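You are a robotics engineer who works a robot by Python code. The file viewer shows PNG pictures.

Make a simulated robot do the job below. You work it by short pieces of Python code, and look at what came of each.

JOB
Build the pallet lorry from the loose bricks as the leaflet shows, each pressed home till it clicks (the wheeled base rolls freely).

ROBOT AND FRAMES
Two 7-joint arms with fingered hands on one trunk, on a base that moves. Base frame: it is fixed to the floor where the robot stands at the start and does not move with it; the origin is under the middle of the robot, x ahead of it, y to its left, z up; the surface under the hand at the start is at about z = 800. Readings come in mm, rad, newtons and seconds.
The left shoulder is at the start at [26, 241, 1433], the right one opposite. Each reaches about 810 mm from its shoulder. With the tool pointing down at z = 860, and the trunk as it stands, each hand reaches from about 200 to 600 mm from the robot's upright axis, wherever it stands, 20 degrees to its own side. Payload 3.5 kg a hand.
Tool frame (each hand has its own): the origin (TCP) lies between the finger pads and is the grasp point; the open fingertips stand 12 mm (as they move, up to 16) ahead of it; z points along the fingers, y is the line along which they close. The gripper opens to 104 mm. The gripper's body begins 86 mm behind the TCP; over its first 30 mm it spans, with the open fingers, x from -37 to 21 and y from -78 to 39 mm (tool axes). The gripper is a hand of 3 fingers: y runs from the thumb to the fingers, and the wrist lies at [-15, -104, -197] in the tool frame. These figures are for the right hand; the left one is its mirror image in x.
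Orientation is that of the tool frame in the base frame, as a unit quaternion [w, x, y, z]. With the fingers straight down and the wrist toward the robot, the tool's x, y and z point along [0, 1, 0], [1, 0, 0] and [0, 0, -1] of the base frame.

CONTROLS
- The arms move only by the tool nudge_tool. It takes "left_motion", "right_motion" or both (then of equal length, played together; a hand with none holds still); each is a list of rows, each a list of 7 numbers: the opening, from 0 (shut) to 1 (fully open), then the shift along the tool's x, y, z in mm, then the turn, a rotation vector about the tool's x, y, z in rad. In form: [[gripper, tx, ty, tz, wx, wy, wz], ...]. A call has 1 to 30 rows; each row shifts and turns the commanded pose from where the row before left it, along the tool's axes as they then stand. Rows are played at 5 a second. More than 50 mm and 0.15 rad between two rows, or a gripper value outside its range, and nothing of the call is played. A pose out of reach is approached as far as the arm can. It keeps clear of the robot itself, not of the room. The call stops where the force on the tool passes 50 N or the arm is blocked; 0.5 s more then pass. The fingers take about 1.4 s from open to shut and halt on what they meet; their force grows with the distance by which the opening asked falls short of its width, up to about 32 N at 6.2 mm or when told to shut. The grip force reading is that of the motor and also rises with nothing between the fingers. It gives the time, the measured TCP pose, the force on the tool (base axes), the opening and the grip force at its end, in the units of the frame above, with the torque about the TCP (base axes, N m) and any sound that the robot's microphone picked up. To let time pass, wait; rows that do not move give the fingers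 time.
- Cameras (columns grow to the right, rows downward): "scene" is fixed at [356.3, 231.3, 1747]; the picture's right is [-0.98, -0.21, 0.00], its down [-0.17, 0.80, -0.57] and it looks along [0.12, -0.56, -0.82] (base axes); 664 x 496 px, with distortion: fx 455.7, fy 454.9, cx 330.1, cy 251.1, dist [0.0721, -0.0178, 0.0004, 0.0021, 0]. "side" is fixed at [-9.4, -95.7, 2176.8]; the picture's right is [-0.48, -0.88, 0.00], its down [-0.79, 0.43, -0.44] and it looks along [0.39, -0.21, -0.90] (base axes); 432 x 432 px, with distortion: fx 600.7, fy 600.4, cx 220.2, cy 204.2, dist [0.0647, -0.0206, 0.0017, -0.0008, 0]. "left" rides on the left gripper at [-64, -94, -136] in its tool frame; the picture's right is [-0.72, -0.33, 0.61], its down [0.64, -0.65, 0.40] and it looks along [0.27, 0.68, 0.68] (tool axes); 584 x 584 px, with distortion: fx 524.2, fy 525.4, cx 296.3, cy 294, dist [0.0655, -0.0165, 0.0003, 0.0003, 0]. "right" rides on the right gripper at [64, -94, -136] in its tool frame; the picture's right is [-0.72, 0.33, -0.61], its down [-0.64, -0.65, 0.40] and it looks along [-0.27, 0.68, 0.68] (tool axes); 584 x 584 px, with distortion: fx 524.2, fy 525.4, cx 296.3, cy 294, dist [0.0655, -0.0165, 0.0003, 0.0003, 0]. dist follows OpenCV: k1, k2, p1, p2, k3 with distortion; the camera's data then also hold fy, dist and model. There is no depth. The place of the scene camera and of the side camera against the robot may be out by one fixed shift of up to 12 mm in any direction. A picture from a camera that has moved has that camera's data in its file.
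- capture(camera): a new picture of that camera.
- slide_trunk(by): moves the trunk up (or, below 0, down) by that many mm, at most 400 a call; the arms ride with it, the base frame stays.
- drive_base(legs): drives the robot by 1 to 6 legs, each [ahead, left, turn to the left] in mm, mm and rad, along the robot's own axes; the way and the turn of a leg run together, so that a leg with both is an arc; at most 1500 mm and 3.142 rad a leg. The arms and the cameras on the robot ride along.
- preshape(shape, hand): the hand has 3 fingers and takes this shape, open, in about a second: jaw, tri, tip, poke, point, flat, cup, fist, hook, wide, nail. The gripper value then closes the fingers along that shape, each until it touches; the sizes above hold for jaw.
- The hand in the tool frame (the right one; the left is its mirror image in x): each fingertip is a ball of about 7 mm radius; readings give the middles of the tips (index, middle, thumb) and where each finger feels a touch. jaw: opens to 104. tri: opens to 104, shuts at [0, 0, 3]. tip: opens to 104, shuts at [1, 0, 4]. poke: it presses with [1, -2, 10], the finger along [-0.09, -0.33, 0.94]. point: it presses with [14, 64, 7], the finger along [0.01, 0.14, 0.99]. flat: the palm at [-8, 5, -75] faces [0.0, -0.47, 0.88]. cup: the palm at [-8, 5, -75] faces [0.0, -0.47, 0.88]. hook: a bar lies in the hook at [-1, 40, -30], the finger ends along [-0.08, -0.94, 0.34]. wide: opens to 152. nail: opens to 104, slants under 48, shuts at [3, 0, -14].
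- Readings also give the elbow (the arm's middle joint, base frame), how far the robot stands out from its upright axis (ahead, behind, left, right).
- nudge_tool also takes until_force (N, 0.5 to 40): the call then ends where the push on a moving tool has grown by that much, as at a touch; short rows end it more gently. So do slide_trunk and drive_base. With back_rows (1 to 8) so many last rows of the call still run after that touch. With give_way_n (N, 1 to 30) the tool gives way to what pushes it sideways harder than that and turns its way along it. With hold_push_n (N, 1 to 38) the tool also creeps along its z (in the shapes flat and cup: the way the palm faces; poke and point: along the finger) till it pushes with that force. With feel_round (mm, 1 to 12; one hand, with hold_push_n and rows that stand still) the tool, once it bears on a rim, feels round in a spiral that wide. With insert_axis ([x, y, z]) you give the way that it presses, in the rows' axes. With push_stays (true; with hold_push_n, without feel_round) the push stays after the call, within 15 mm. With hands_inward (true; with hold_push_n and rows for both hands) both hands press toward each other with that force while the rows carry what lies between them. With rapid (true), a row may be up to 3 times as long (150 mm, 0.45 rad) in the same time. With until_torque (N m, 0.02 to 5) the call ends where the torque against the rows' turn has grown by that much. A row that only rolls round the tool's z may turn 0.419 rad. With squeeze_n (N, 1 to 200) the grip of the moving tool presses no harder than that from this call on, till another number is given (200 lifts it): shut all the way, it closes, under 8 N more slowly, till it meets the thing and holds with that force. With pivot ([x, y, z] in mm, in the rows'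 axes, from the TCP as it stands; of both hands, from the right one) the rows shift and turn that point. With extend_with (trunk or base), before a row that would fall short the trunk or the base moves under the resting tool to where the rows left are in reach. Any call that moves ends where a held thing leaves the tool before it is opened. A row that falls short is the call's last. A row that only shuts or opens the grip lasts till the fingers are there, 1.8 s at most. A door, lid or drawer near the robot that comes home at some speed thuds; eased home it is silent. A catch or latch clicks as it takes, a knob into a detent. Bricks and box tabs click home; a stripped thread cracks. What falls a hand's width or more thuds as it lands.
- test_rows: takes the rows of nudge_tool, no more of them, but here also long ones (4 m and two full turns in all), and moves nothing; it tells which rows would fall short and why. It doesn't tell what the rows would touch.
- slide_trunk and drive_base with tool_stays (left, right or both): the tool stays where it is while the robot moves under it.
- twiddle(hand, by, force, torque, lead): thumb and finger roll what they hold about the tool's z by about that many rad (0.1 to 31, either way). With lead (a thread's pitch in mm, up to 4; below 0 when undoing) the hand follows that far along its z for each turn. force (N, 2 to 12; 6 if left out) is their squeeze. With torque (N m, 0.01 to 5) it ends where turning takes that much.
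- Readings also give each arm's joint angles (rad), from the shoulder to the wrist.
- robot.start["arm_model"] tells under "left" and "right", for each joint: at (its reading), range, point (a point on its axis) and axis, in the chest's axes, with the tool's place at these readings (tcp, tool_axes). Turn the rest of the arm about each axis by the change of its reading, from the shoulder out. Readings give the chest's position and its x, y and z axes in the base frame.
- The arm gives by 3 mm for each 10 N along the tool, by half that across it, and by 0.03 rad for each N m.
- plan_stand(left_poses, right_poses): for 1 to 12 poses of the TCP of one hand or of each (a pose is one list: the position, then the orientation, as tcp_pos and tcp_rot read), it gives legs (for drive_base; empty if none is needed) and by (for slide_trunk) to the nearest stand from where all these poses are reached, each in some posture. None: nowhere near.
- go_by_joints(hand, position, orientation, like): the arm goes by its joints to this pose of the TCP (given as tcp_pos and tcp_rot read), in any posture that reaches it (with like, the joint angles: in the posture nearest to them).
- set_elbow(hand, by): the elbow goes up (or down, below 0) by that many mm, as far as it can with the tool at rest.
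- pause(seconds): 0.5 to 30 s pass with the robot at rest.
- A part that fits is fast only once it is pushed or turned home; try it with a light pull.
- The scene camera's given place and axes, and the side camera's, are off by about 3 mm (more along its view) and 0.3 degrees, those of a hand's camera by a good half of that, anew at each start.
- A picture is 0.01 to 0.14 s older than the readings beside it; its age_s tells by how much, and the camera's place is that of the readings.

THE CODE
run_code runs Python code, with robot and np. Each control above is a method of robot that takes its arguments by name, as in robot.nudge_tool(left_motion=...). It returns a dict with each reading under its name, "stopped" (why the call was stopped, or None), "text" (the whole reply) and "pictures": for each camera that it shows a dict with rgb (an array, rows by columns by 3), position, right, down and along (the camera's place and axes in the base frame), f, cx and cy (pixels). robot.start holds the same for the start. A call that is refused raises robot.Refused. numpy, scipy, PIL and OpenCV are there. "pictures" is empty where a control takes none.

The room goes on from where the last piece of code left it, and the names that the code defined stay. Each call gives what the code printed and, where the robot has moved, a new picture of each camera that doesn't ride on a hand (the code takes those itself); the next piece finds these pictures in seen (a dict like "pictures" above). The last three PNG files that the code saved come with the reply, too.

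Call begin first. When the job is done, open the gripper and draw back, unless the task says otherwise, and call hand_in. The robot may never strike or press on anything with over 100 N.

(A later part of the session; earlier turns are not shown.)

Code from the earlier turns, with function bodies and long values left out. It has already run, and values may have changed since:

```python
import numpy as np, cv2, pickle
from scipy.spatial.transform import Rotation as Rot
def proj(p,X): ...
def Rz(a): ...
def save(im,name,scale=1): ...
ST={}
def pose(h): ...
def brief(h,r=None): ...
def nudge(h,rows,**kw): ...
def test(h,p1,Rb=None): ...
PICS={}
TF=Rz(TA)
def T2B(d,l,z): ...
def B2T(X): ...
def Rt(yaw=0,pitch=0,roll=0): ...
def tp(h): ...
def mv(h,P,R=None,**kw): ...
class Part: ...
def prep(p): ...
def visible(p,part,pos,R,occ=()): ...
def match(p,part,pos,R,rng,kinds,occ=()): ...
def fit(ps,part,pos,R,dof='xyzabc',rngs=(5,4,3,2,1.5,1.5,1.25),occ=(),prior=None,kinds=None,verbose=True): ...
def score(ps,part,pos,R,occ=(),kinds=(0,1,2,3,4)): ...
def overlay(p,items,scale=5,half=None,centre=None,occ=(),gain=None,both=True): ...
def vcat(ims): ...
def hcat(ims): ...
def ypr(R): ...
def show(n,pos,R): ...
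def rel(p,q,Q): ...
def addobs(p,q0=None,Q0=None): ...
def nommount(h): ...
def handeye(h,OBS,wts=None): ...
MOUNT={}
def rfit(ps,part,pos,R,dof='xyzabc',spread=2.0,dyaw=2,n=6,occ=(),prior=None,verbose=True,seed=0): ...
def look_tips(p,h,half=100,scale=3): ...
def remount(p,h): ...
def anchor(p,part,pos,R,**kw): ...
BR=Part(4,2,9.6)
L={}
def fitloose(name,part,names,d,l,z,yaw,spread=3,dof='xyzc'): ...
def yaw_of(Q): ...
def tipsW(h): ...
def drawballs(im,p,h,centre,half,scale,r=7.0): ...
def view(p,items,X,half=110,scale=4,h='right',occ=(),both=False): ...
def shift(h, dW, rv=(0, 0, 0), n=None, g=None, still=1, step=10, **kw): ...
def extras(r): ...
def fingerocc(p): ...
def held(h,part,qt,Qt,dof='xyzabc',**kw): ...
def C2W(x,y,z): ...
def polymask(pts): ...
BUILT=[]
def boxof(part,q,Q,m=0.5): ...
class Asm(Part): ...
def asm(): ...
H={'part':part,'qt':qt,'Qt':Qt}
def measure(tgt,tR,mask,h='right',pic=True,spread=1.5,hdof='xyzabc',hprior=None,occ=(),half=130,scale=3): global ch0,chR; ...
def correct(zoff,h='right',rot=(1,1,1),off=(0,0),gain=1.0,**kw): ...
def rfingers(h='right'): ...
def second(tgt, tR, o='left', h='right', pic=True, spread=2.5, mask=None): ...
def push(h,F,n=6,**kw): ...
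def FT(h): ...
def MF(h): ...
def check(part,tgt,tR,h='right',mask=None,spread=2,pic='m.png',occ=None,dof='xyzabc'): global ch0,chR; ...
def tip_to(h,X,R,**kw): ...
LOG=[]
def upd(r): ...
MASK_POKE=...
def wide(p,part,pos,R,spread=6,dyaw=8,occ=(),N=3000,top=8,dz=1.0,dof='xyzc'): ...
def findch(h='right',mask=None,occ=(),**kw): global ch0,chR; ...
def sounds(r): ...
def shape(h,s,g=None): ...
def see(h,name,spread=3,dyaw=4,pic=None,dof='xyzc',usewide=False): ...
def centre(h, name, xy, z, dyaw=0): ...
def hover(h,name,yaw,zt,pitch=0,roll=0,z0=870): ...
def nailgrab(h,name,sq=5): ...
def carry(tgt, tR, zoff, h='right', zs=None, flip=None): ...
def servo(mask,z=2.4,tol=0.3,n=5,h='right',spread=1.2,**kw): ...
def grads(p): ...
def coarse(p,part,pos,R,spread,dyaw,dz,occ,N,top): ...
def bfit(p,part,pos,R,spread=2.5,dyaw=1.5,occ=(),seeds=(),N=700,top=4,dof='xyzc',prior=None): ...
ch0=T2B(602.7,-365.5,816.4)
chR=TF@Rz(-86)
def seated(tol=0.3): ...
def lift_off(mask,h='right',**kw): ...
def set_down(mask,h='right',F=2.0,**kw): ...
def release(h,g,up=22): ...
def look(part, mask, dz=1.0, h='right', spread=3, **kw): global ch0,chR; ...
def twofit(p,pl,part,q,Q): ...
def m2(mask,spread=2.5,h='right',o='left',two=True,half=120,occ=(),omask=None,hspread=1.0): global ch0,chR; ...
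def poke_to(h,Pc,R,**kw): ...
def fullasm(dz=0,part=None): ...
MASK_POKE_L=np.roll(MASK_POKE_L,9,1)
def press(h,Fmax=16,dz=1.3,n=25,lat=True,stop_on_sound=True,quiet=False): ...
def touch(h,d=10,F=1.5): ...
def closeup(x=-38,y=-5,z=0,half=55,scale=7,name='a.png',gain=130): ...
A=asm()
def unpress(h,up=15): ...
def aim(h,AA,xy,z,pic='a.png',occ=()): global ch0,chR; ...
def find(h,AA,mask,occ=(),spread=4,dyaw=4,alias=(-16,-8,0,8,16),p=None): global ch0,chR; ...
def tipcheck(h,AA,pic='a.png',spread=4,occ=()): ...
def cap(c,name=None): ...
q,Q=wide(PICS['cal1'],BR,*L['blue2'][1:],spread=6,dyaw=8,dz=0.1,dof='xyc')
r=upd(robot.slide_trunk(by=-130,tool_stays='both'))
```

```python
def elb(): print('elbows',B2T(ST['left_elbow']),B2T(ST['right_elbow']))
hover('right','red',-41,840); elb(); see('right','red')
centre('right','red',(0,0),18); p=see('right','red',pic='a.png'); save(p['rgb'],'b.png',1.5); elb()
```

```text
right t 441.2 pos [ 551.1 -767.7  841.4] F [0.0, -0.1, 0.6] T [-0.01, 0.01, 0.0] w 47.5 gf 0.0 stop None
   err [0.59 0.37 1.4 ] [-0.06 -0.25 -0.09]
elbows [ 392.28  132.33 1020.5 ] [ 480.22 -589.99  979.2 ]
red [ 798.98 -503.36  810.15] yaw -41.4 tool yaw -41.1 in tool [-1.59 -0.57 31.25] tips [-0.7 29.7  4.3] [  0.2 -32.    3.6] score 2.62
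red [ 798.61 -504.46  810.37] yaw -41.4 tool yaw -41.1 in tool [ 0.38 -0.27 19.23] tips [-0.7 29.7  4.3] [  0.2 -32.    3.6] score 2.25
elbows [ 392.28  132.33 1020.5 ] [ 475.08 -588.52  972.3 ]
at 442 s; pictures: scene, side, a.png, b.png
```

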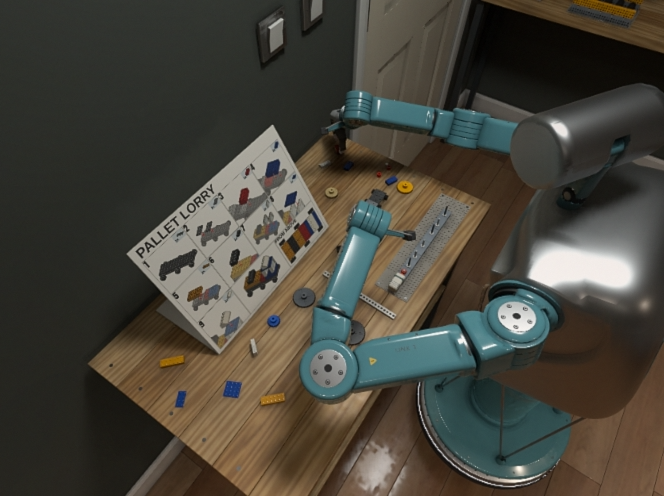

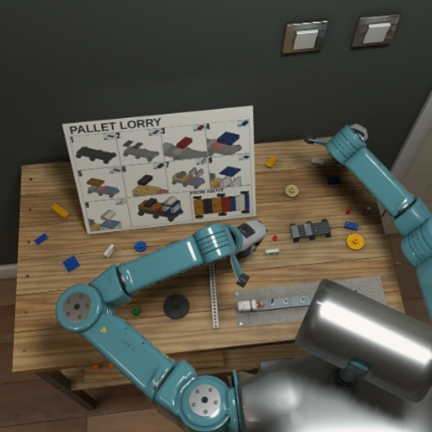

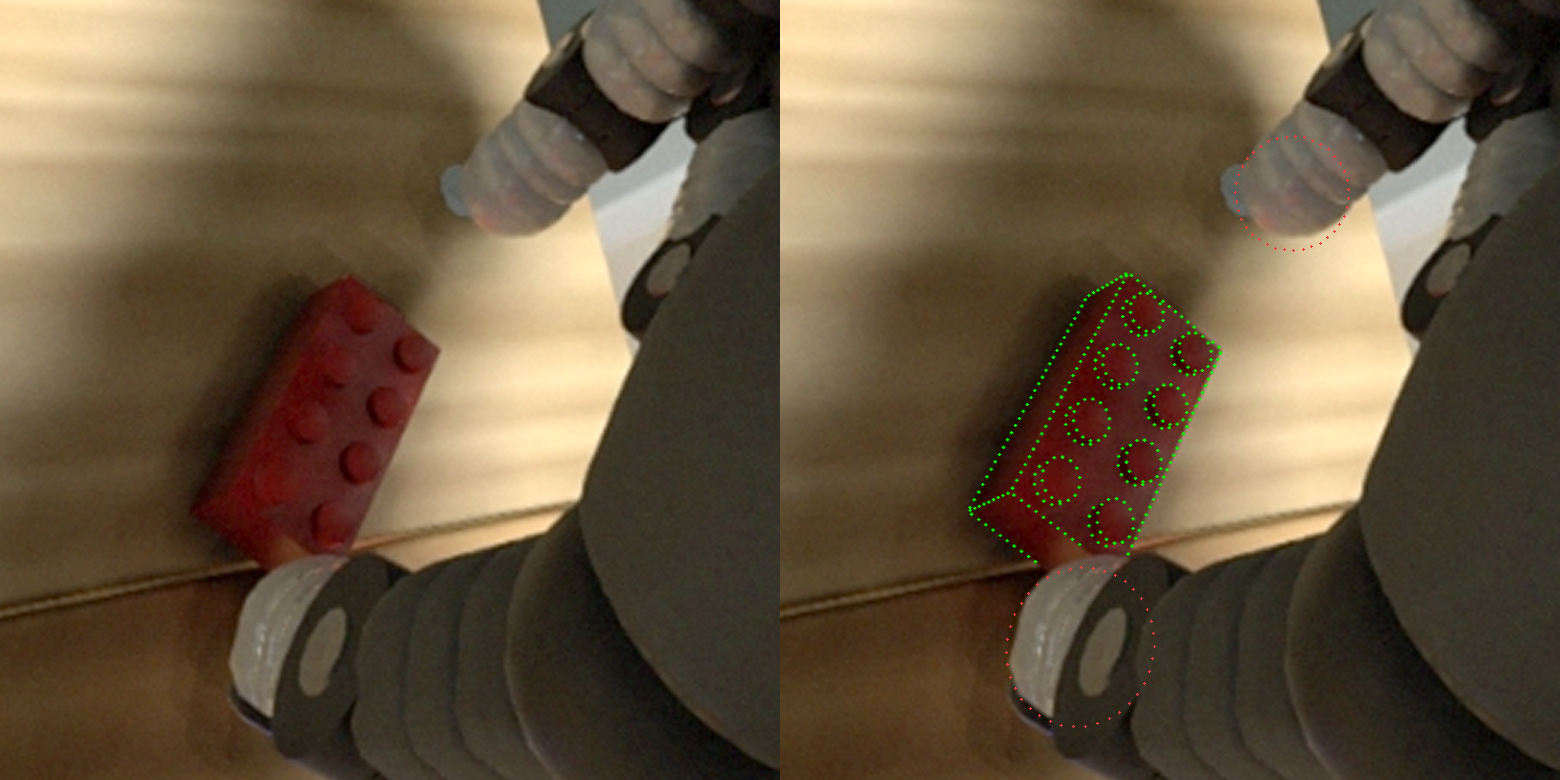

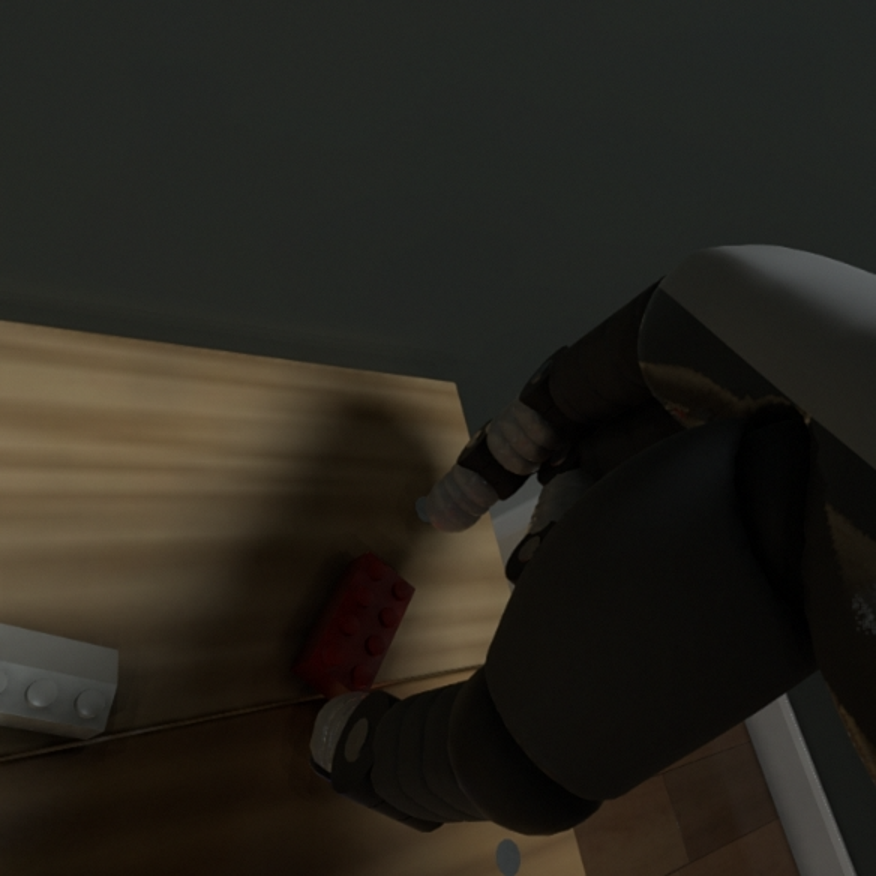

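```python
def tipgrab(h,name,sq=10,back=0.5,d=24):
    touch(h,d,2)
    shift(h,[0,0,back],n=1,still=1)
    see(h,name,spread=2)
    r=nudge(h,[[0,0,0,0,0,0,0]]*2,squeeze_n=sq); brief(h); print(ST.get(h+'_touch'),ST[h+'_fingertips'],sounds(r))
    part,q,Q=L[name]; t,R=pose(h); qt,Qt=R.T@(q-t),R.T@Q
    p,q,Q,qt,Qt=held(h,part,qt,Qt,verbose=False); i1=view(p,[(part,q,Q)],p['tcp'],100,4,h=h)
    r=nudge(h,[[0,0,0,-8,0,0,0],[0,0,0,-8,0,0,0],[0,0,0,-8,0,0,0],[0,0,0,0,0,0,0]]); brief(h); print(ST.get(h+'_touch'),sounds(r))
    p,q,Q,qt,Qt=held(h,part,qt,Qt,verbose=False)
    save(hcat([i1,view(p,[(part,q,Q)],p['tcp'],100,4,h=h)]),'a.png'); save(p['rgb'],'b.png',1.5)
    H.update(part=part,qt=qt,Qt=Qt)
tipgrab('right','red')
```

```text
touch right [ 798.98 -505.38  812.2 ] [[3.2, 33.5, 11.6], None, None] [] stopped
red [ 797.81 -503.02  810.32] yaw -41.3 tool yaw -41.1 in tool [ 0.15 -0.97  2.18] tips [ 0.2 29.7  4.9] [  0.2 -32.    3.6] score 2.39
right t 450.0 pos [ 548.8 -768.1  812.2] F [-0.4, 0.1, 1.1] T [-0.01, -0.01, 0.0] w 27.8 gf 9.6 stop None
[[0.8, 14.8, 4.4], None, [0.8, -17.8, 3.4]] [[0.9, 18.4, 3.7], [-8.8, -3.9, -53.8], [0.3, -22.6, 3.3]] []
held in tool [-0.77  0.26  4.12] world ypr [-39.84  -0.9    0.69] tool ypr [-41.09  -0.16   0.2 ]
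right t 451.0 pos [ 549.4 -768.7  837. ] F [-0.5, 0.2, 1.2] T [0.04, 0.02, -0.03] w 27.7 gf 10.3 stop None
[[0.5, 13.9, 4.6], None, [0.4, -16.8, 3.0]] []
held in tool [-0.37 -0.13  3.43] world ypr [-40.3   -0.14   0.59] tool ypr [-41.09  -0.16   0.2 ]
at 451 s; pictures: scene, side, a.png, b.png
```

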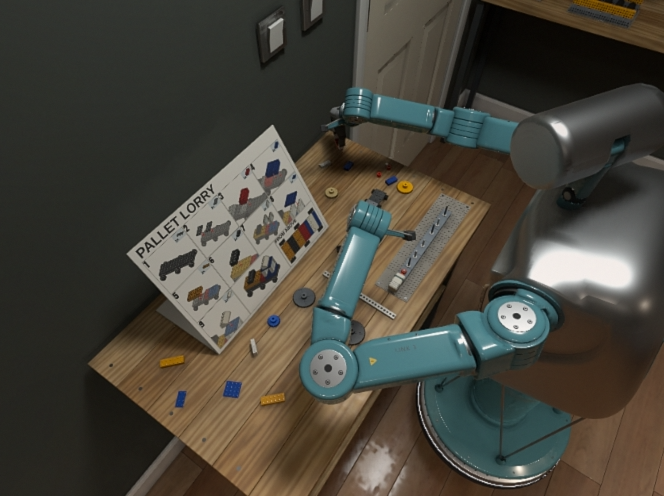

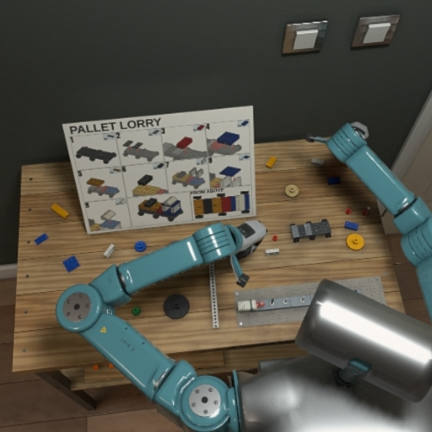

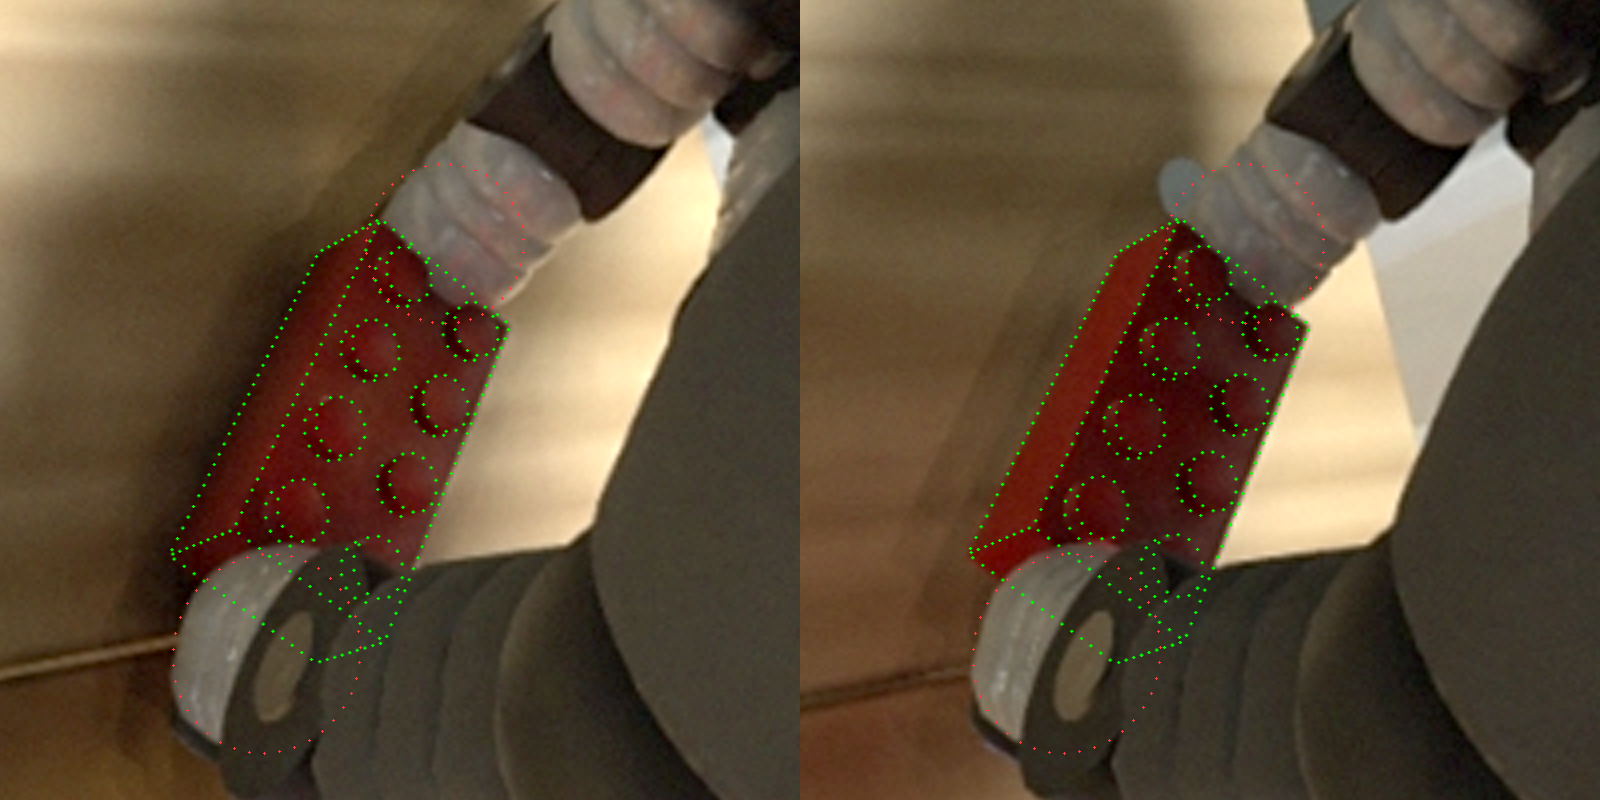

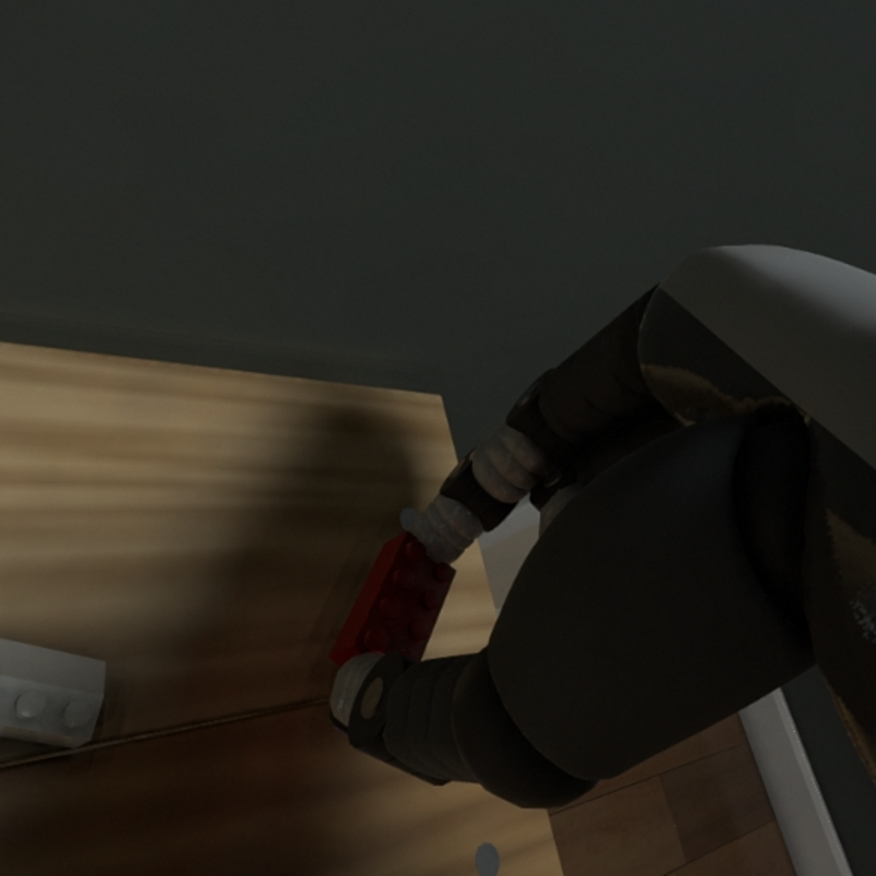

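```python
MASK_TIP=polymask(np.array([(328,700),(338,668),(360,652),(400,652),(420,660),(487,650),(505,590),(510,560),(535,490),(490,530),(452,563),(430,552),(412,528),(440,490),(460,455),(540,365),(655,285),(700,245),(876,245),(876,690),(590,815),(500,800),(360,760)])/1.5)
mv('right',(700,-450,870),Rt(-10),quiet=True,step=30); mv('right',(600,-420,865),Rt(3),quiet=True,step=30); elb()
t,R=pose('right'); p,c,Cq=find('right',A,MASK_TIP,occ=[boxof(BR,t+R@H['qt'],R@H['Qt'],1.5)])
tgt=np.array([8,0,9.6]); tR=Rz(90); H.pop('lrel',None)
carry(tgt,tR,10); elb(); m2(MASK_TIP)
```

```text
elbows [ 392.28  132.33 1020.5 ] [ 440.18 -685.61  943.6 ]
  find [(-16, 3.2), (-8, 3.2), (0, 4.25), (8, 3.18), (16, 3.18)]
chassis T [ 603.53 -377.94  817.72] ypr [-86.87   0.     0.  ]
hand ypr [ 2.35 -0.03 -0.4 ]
right t 455.8 pos [ 413.  -584.2  837.7] F [0.2, -0.3, 0.0] T [0.0, 0.04, -0.02] w 27.7 gf 9.7 stop None
elbows [ 392.28  132.33 1020.5 ] [ 452.05 -662.83  944.3 ]
ERR [-2.86 -2.14  9.46] rot [-0.62  0.14 -0.93] | in tool [ 0.68 -0.87  2.06] | chassis [ 604.08 -378.96  816.57] -86.86 sc 3.0 4.3
ERR2 [-2.9  -2.25  9.58] rot [-0.74  0.32 -1.  ] off [-0.61  0.95  2.26] sc 3.8 2.9
at 456 s; pictures: scene, side, m.png
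```

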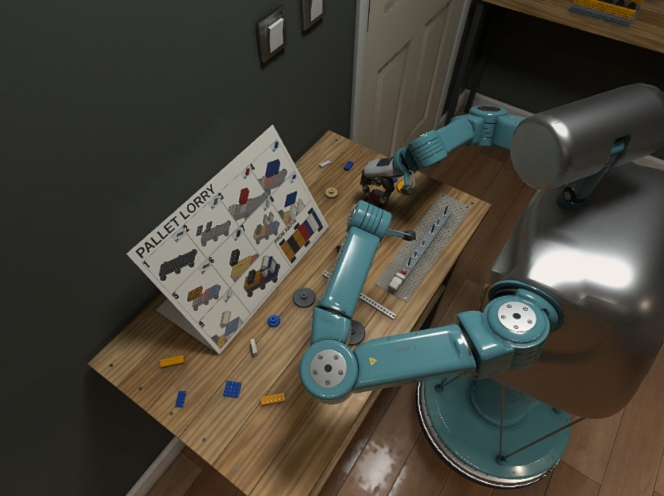

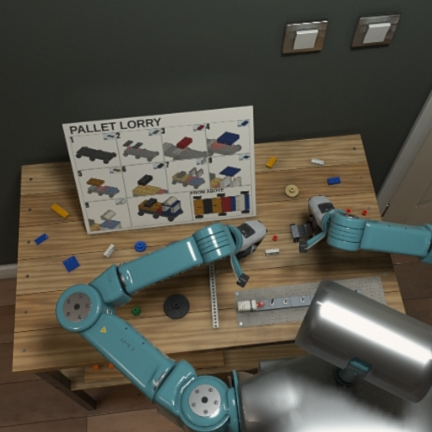

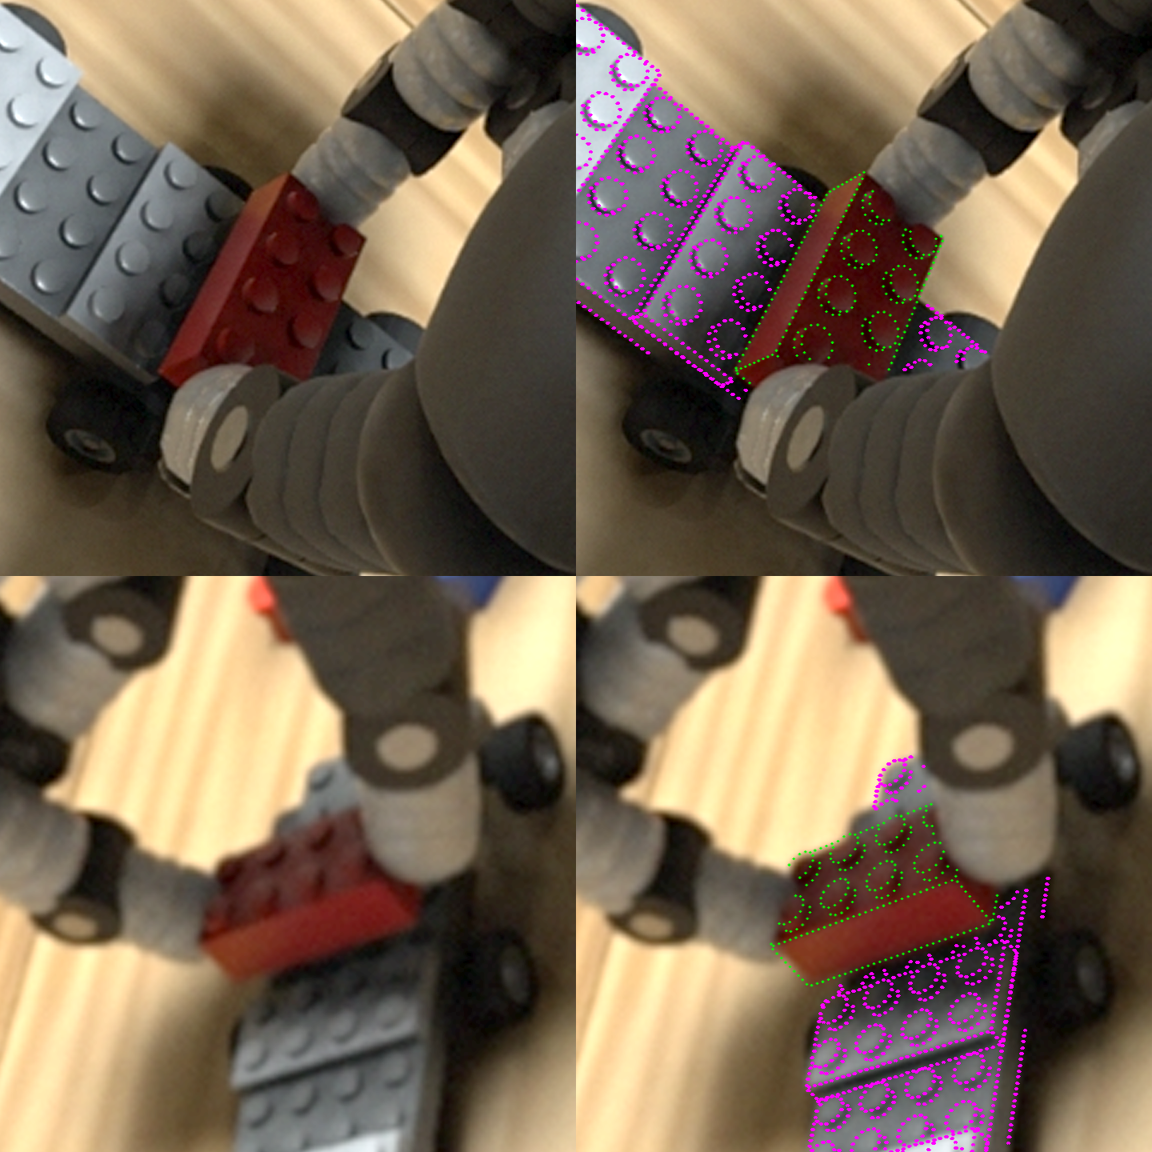

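```python
correct(5.5,off=(1.2,0)); m2(MASK_TIP)
correct(2.5,off=(1.0,0),rot=(0,0,1)); m2(MASK_TIP)
correct(2.4,off=(-0.3,0),rot=(0,0,0)); m2(MASK_TIP); print(ST['right_ft_force'])
```

```text
ERR [1.62 0.61 5.99] rot [-0.35 -0.28 -0.39] | in tool [ 0.69 -0.86  2.06] | chassis [ 603.66 -378.05  817.04] -86.81 sc 2.8 4.2
ERR2 [1.47 0.34 6.34] rot [-0.85 -0.12 -0.56] off [-0.57 -0.05  1.85] sc 4.0 2.6
ERR [1.02 0.15 1.69] rot [-0.2  -0.45  0.5 ] | in tool [ 0.59 -0.73  2.25] | chassis [ 604.32 -378.81  816.24] -86.81 sc 2.4 4.3
ERR2 [ 0.82 -0.16  2.16] rot [-0.88 -0.3   0.31] off [-0.82  0.85  2.55] sc 4.0 2.4
ERR [ 0.22 -0.06  1.61] rot [-0.37 -0.7   0.41] | in tool [ 0.54 -0.64  2.38] | chassis [ 604.72 -378.66  818.  ] -86.94 sc 2.3 4.3
ERR2 [-0.08 -0.55  2.32] rot [-1.01 -0.36  0.2 ] off [-1.24  0.76  0.78] sc 3.7 2.1
[0.5, -0.6, -0.6]
at 458 s; pictures: scene, side, m.png
```

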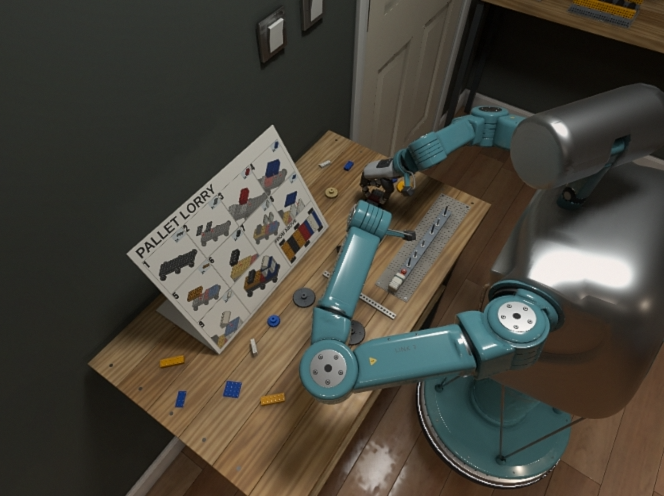

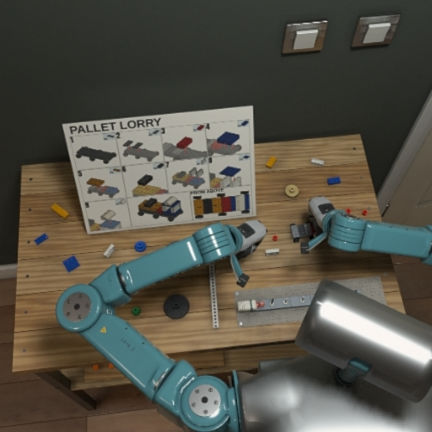

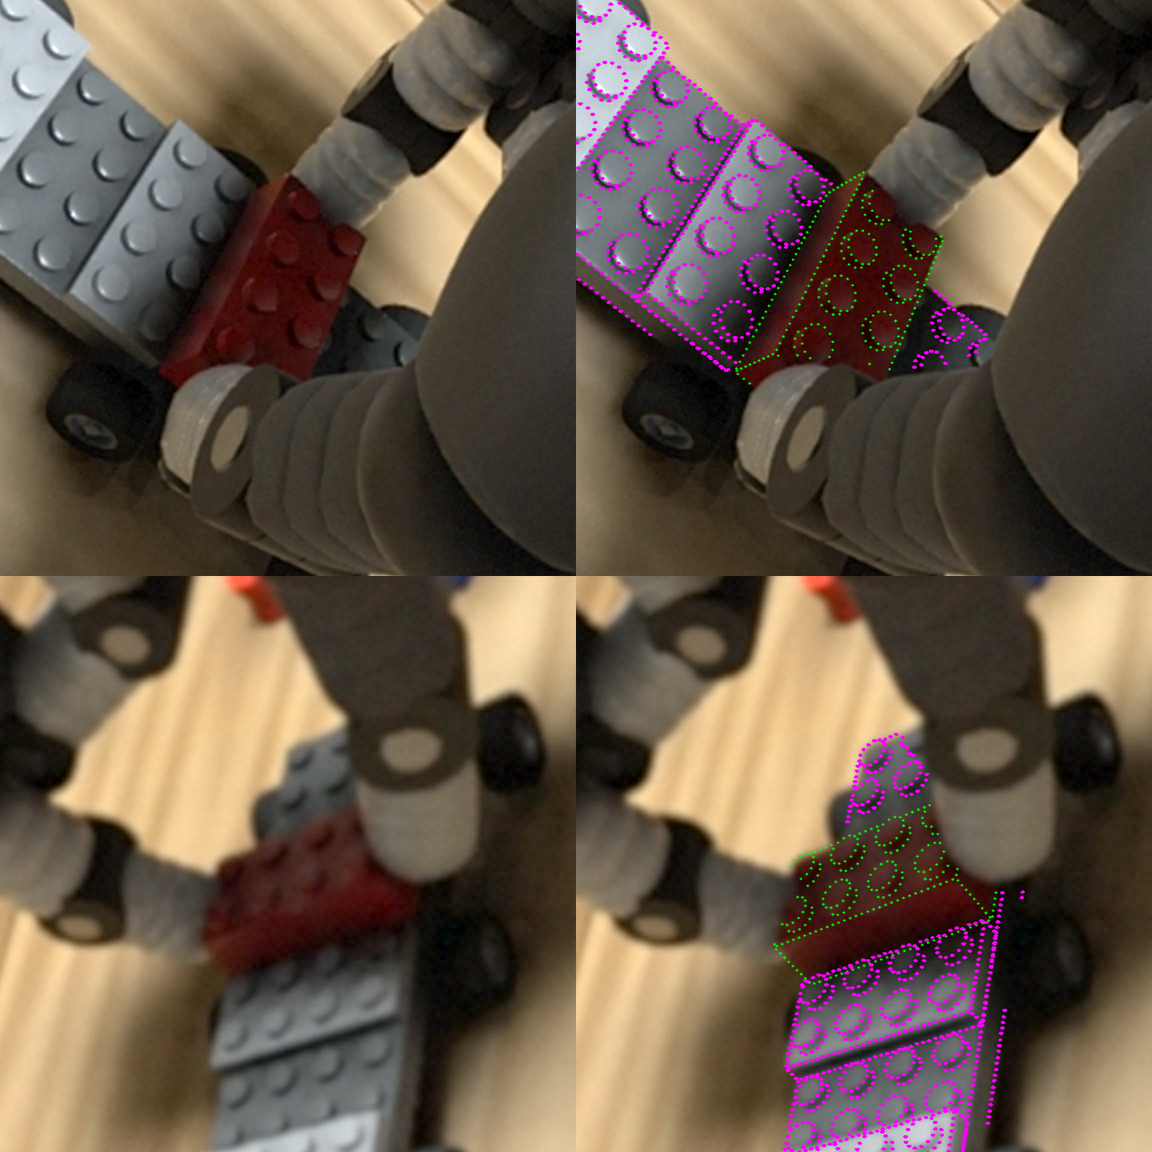

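```python
def builtocc(): return [(ch0+chR@q,chR@Q,[-pt.a+.3,-pt.b+.3,-pt.h],[pt.a-.3,pt.b-.3,0.8]) for n,pt,q,Q in BUILT]
def m2(mask,spread=2.5,h='right',o='left',two=True,half=120,occ=(),omask=None,hspread=1.0,alias=False):
    global ch0,chR
    p=cap(h); p['mask']=mask; t,R=p['tcp'],p['R']; part=H['part']
    q,Q=t+R@H['qt'],R@H['Qt']
    oc=[boxof(part,q,Q,1.0)]+list(occ)
    Cs=Rz((yaw_of(Q@tR.T)-yaw_of(chR)))@chR
    seeds=[(ch0,chR)]
    cs=q-Cs@tgt
    if cs[2]-ch0[2]<4: seeds.append((cs-[0,0,1.2],Cs))
    if alias: seeds+=[bfit(p,A,C2W(dx,0,0),chR,spread=4,dyaw=3,top=2,occ=oc) for dx in(-8,8)]
    c,Cq=bfit(p,A,ch0,chR,spread=spread,occ=oc,seeds=seeds); s1=H['sc'][0]
    bo=[(c+Cq@q_,Cq@Q_,[-pt.a-.1,-pt.b-.1,-pt.h],[pt.a+.1,pt.b+.1,0.8]) for n,pt,q_,Q_ in BUILT if q_[2]>tgt[2]-part.h+0.5]
    q,Q=bfit(p,part,q,Q,spread=hspread,dyaw=1,dof='xyzabc',N=200,top=2,seeds=[(q,Q)],occ=list(occ)+bo,prior=[.4,.4,.4,2,2,2]); s0=H['sc'][0]
    def err(q,Q): return Cq.T@(q-c)-np.array(tgt), np.degrees(Rot.from_matrix(Cq.T@Q@tR.T).as_rotvec())
    e,rv=err(q,Q); print('ERR',e,'rot',rv,'| in tool',R.T@(q-t),'| chassis',B2T(c),round(yaw_of(Cq),2),'sc %.1f %.1f'%(s0,s1))
    pl=None
    if two:
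        pl=cap(o); pl['occ']=rfingers(h)+list(H.get('oocc',[]))
        if omask is None and ST[o+'_shape']=='poke': omask=MASK_POKE_L if o=='left' else MASK_POKE
        if omask is not None: pl['mask']=omask
        sd=[(c,Cq)]
        if 'lrel' in H: sd.append((pl['position']+pl['_R']@H['lrel'][0],Rz(yaw_of(pl['_R']@H['lrel'][1])-yaw_of(Cq))@Cq))
        oc2=[boxof(part,q,Q)]
        sd=[s for s in sd if np.linalg.norm(s[0]-c)<8]
        c2,C2=bfit(pl,A,c+[0,0,1.5],Cq,spread=3,occ=oc2,seeds=sd); s2=H['sc'][0]; H['lrel']=rel(pl,c2,C2)
        D=Cq@C2.T; pl['position']=c+D@(pl['position']-c2); pl['_R']=D@pl['_R']; pl['right'],pl['down'],pl['along']=pl['_R'].T
        po=pl['occ']; pl['occ']=po+bo; p['occ']=list(occ)+bo
        q,Q=twofit(p,pl,part,q,Q)
        e,rv=err(q,Q); print('ERR2',e,'rot',rv,'off',c2-c,'sc %.1f %.1f'%(s2,score([pl],part,q,Q)))
        pl['occ']=po; p['occ']=list(occ)
    H.update(p=p,pl=pl,q=q,Q=Q,c=c,Cq=Cq,e=e,rv=rv,qt=R.T@(q-t),Qt=R.T@Q)
    ch0=np.array([c[0],c[1],ch0[2]]); chR=Cq
    ims=[]
    for pp,sc,hf in [(p,3,half),(pl,5,int(half*3/5))]:
        if pp is None: continue
        ctr=proj(pp,q); g=H.get('gain',130)
        im=overlay(pp,[(part,q,Q)],scale=sc,half=hf,centre=ctr,gain=g,occ=bo)
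        im2=overlay(pp,[(A,c,Cq)],scale=sc,half=hf,centre=ctr,occ=[boxof(part,q,Q)],both=False,gain=g)
        m=(im2!=im[:,:im.shape[1]//2]).any(2); right=im[:,im.shape[1]//2:]; right[m]=(255,0,255); ims.append(im)
    save(vcat(ims),'m.png',0.8)
m2(MASK_TIP); H['rv'][:]=0; H['e'][0]=0.2
set_down(MASK_TIP,F=3); print(seated())
```

```text
ERR [-0.28 -0.81  2.7 ] rot [-0.74  0.39  0.21] | in tool [ 1.04 -1.38  1.28] | chassis [ 604.71 -378.66  818.  ] -86.94 sc 2.5 4.5
ERR2 [-0.13 -0.61  2.38] rot [-0.81  0.29  0.23] off [-1.27  0.85  0.85] sc 4.0 2.4
down [-0.07  0.3   1.87] []
down [-0.93  0.11  2.53] []
ERR [0.29 0.56 0.8 ] rot [-0.33  0.25  0.17] | in tool [ 0.74 -0.98  1.61] | chassis [ 603.85 -377.63  816.87] -87.01 sc 2.4 4.5
ERR2 [0.03 0.14 1.39] rot [-1.06  0.55 -0.03] off [-1.01 -0.28  1.98] sc 3.8 2.2
True
at 460 s; pictures: scene, side, m.png
```

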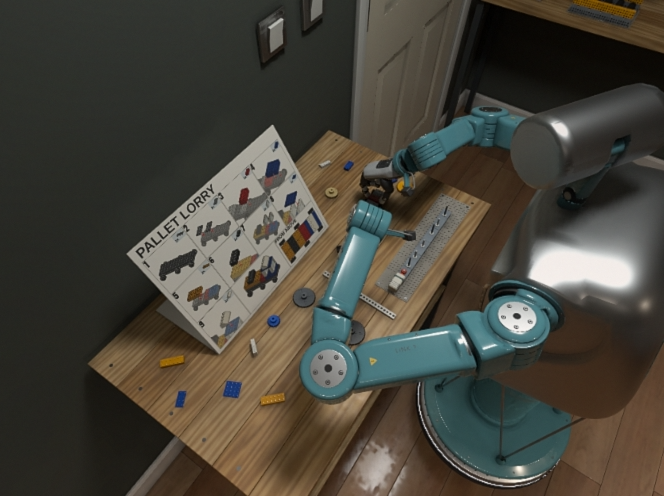

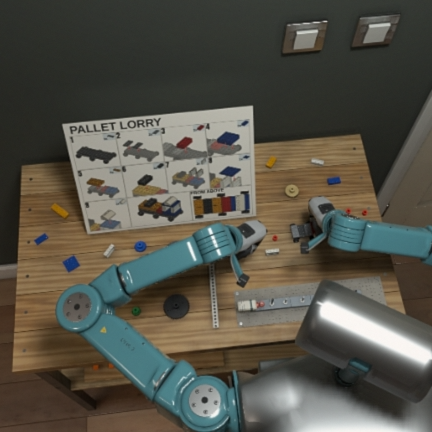

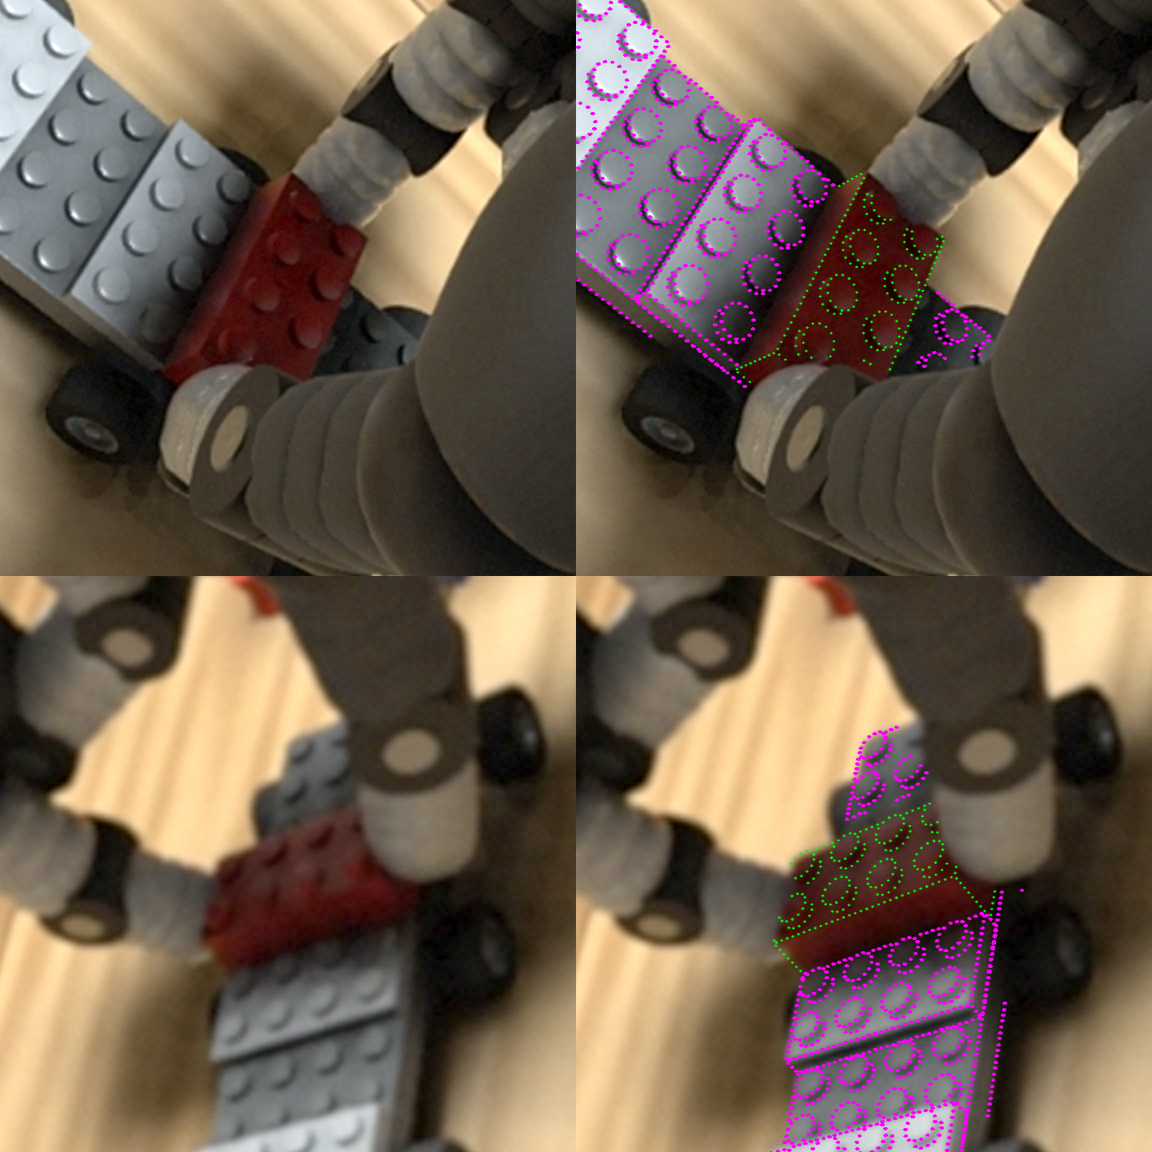

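```python
r=nudge('right',[[0,0,0,0,0,0,0]]*3,squeeze_n=32); brief('right'); print(sounds(r))
print(press('right',33,2.0,n=16)); print(ST['right_touch'],ST['right_grip_force']); m2(MASK_TIP,hspread=2.5,spread=4)
```

```text
right t 461.1 pos [ 415.2 -586.3  828.7] F [-1.0, -0.6, 2.7] T [0.0, 0.0, 0.04] w 22.5 gf 32.2 stop None
[]
  [ 605.63 -385.98  828.7 ] [-1.21 -0.11  5.84] [1.2, 18.0, 4.8] [] 
  [ 605.63 -385.44  828.3 ] [-1.32 -0.21  9.17] [1.2, 18.0, 4.8] [] 
  [ 606.21 -385.53  828.2 ] [-0.85 -0.55 11.69] [1.2, 18.0, 4.8] [] 
  [ 606.32 -385.27  827.8 ] [-3.13  0.07 15.45] [1.2, 18.0, 4.8] [] 
  [ 606.25 -386.7   826.3 ] [-1.58  0.09 16.71] [1.2, 18.0, 4.8] [] 
  [ 605.7  -385.09  826.3 ] [-0.37 -0.04 20.36] [1.2, 18.0, 4.8] [] 
  [ 606.53 -386.05  822.1 ] [-1.76 -0.1  17.14] [-0.4, 18.2, 3.6] [] 
  [ 606.51 -386.27  821.9 ] [-1.61 -0.36 18.69] [-0.4, 18.2, 3.6] [] 
  [ 606.05 -387.    820.7 ] [-1.48 -1.52 21.94] [-0.4, 18.2, 3.6] [] 
  [ 604.48 -388.18  815.5 ] [-1.5  -3.38 21.21] [0.6, 16.1, 3.1] [] 
  [ 604.39 -388.22  815.3 ] [ 0.39 -3.09 18.72] [0.6, 16.1, 3.1] [] 
  [ 606.08 -388.39  814.6 ] [-1.46 -3.02 22.16] [0.6, 16.1, 3.1] [] 
  [ 606.06 -388.61  814.3 ] [-1.73 -3.09 26.19] [0.6, 16.1, 3.1] [] 
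  [ 606.14 -388.8   814.1 ] [-1.87 -3.23 28.2 ] [0.6, 16.1, 3.1] [] 
  [ 605.61 -388.04  814.3 ] [-2.12 -4.82 31.52] [0.6, 16.1, 3.1] [] 
  [ 605.83 -388.06  807.8 ] [-1.96 -2.02 22.91] [2.5, 1.9, -1.3] [] 
[]
[[1.7, 15.0, -21.7], [-7.5, 7.2, -31.4], [2.9, -8.0, -2.0]] 32.3
ERR [  5.9    1.33 -19.61] rot [-2.94  2.28  4.37] | in tool [ 0.55 -1.25  1.05] | chassis [ 602.56 -373.78  816.74] -87.19 sc 1.5 1.7
ERR2 [  4.21  -1.54 -15.94] rot [-5.07  5.14  2.57] off [-2.12  1.87  1.42] sc 2.1 1.3
at 480 s; pictures: scene, side, m.png
```

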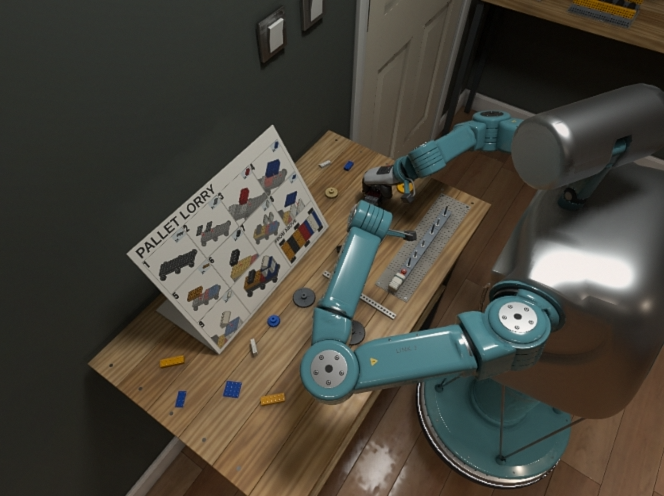

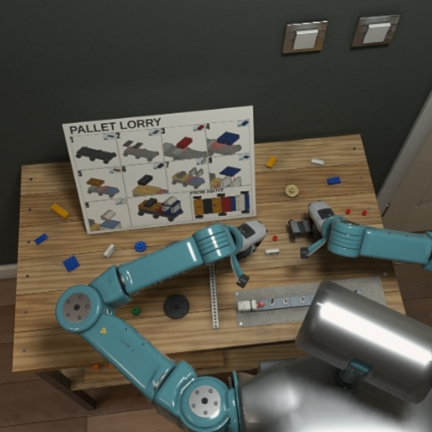

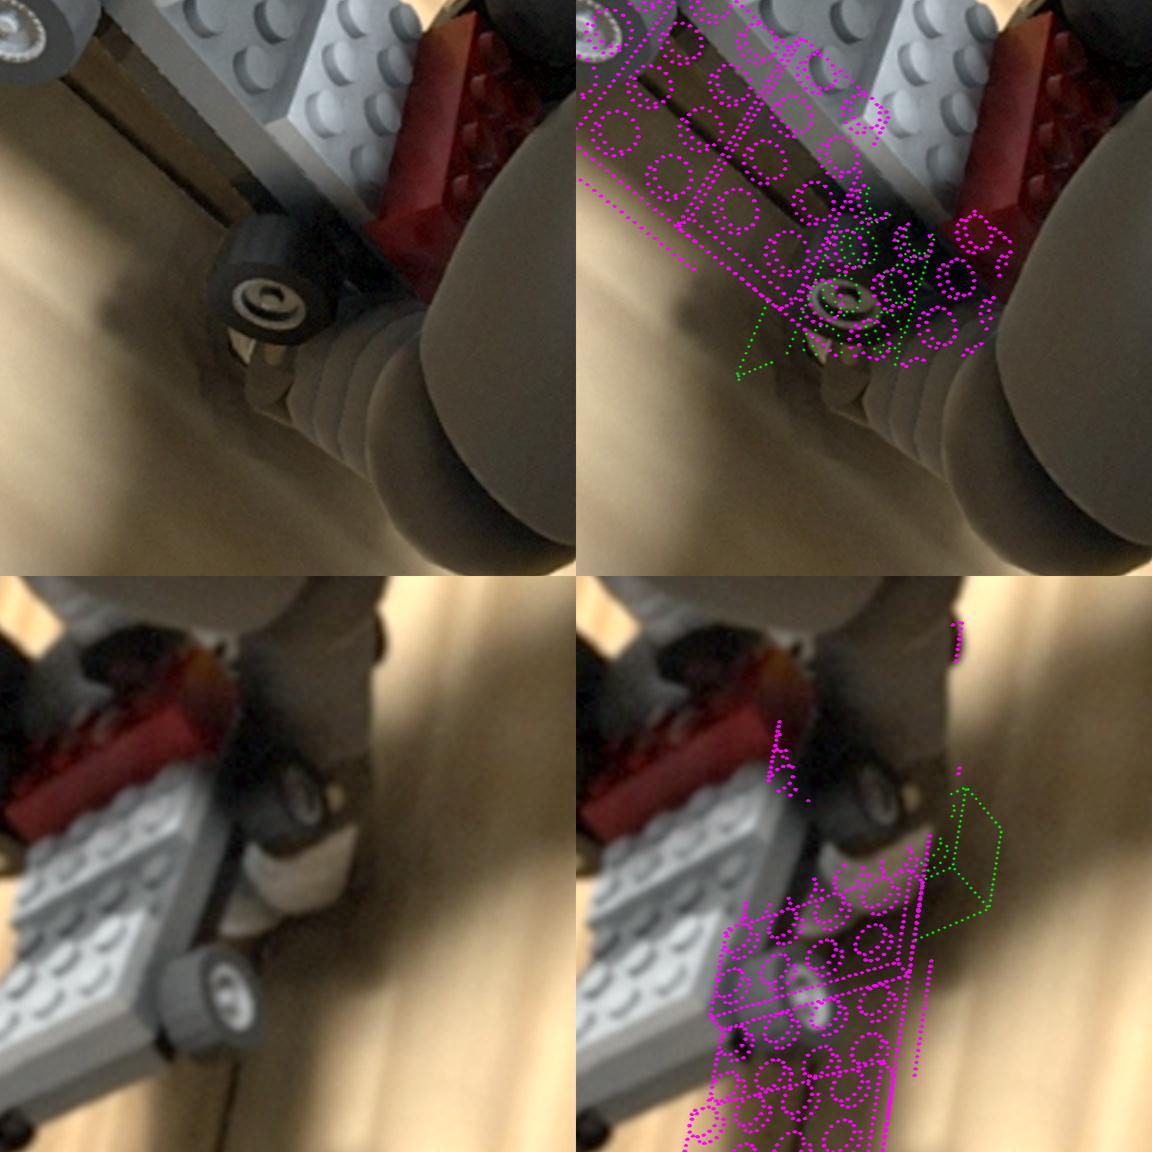

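```python
pr=cap('right','slipR'); pl=cap('left','slipL')
def br(im,g=130): return (255*np.clip(im/g,0,1)**0.75).astype(np.uint8)
save(br(pr['rgb']),'a.png',2); save(br(pl['rgb']),'b.png',2)
print(LOG[-1]); print([ (i,sounds({'text':t})) for i,t in enumerate(LOG) if sounds({'text':t})])
```

```text
t: 480.2
left_tcp_pos: [418.0, -402.9, 880.9]
left_tcp_rot: [0.0, 0.987, 0.158, -0.001]
left_ft_force: [0.5, 0.1, -0.9]
left_mean force: [-0.14, 0.17, -0.07]
left_wrist_torque: [-0.01, 0.03, -0.01]
left_grip_width: 0.0
left_grip_force: 0.1
left_shape: poke
left_fingertips: [[-1.8, 0.2, 2.5], [9.0, -3.7, -47.1], [-6.6, -3.2, -40.5]]
left_joint angles: [1.672, 0.876, -1.26, 2.236, 1.29, -1.201, 0.499]
left_elbow: [413.2, -25.7, 1020.5]
right_tcp_pos: [414.3, -588.2, 807.8]
right_tcp_rot: [0.009, 0.812, 0.584, 0.004]
right_ft_force: [-0.9, 0.0, 21.3]
right_mean force: [-2.58, -1.13, 22.91]
right_wrist_torque: [0.14, 0.1, -0.01]
right_grip_width: 17.3
right_grip_force: 32.3
right_shape: tip
right_fingertips: [[2.5, 1.9, -1.3], [-8.1, -2.3, -59.8], [0.8, -7.1, -2.0]]
right_touch: [[1.7, 15.0, -21.7], [-7.5, 7.2, -31.4], [2.9, -8.0, -2.0]]
right_joint angles: [1.363, 0.459, -1.197, 2.037, 0.571, -1.703, 1.232]
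right_elbow: [150.9, -789.5, 926.0]
right joints allow a turn about the tool's z of: [1.92, -3.84]
trunk travel left (down, up): [-149.0, 605.0]
robot x, y, heading: [-66.0, -323.0, -0.384]
stands out: [582.0, 240.0, 523.0, 416.0]
chest position: [29.5, -361.1, 1055.2]
chest axes: [[0.8917, -0.358, -0.277], [0.3726, 0.928, -0.0001], [0.2571, -0.1031, 0.9609]]
[(10, ['right hand out of reach, approached as far as the arm can: row 15 (row 15: the arm is stretched; short by 5.0 mm and 0.035 rad)']), (79, ['heard: click'])]
at 480 s; pictures: a.png, b.png
```

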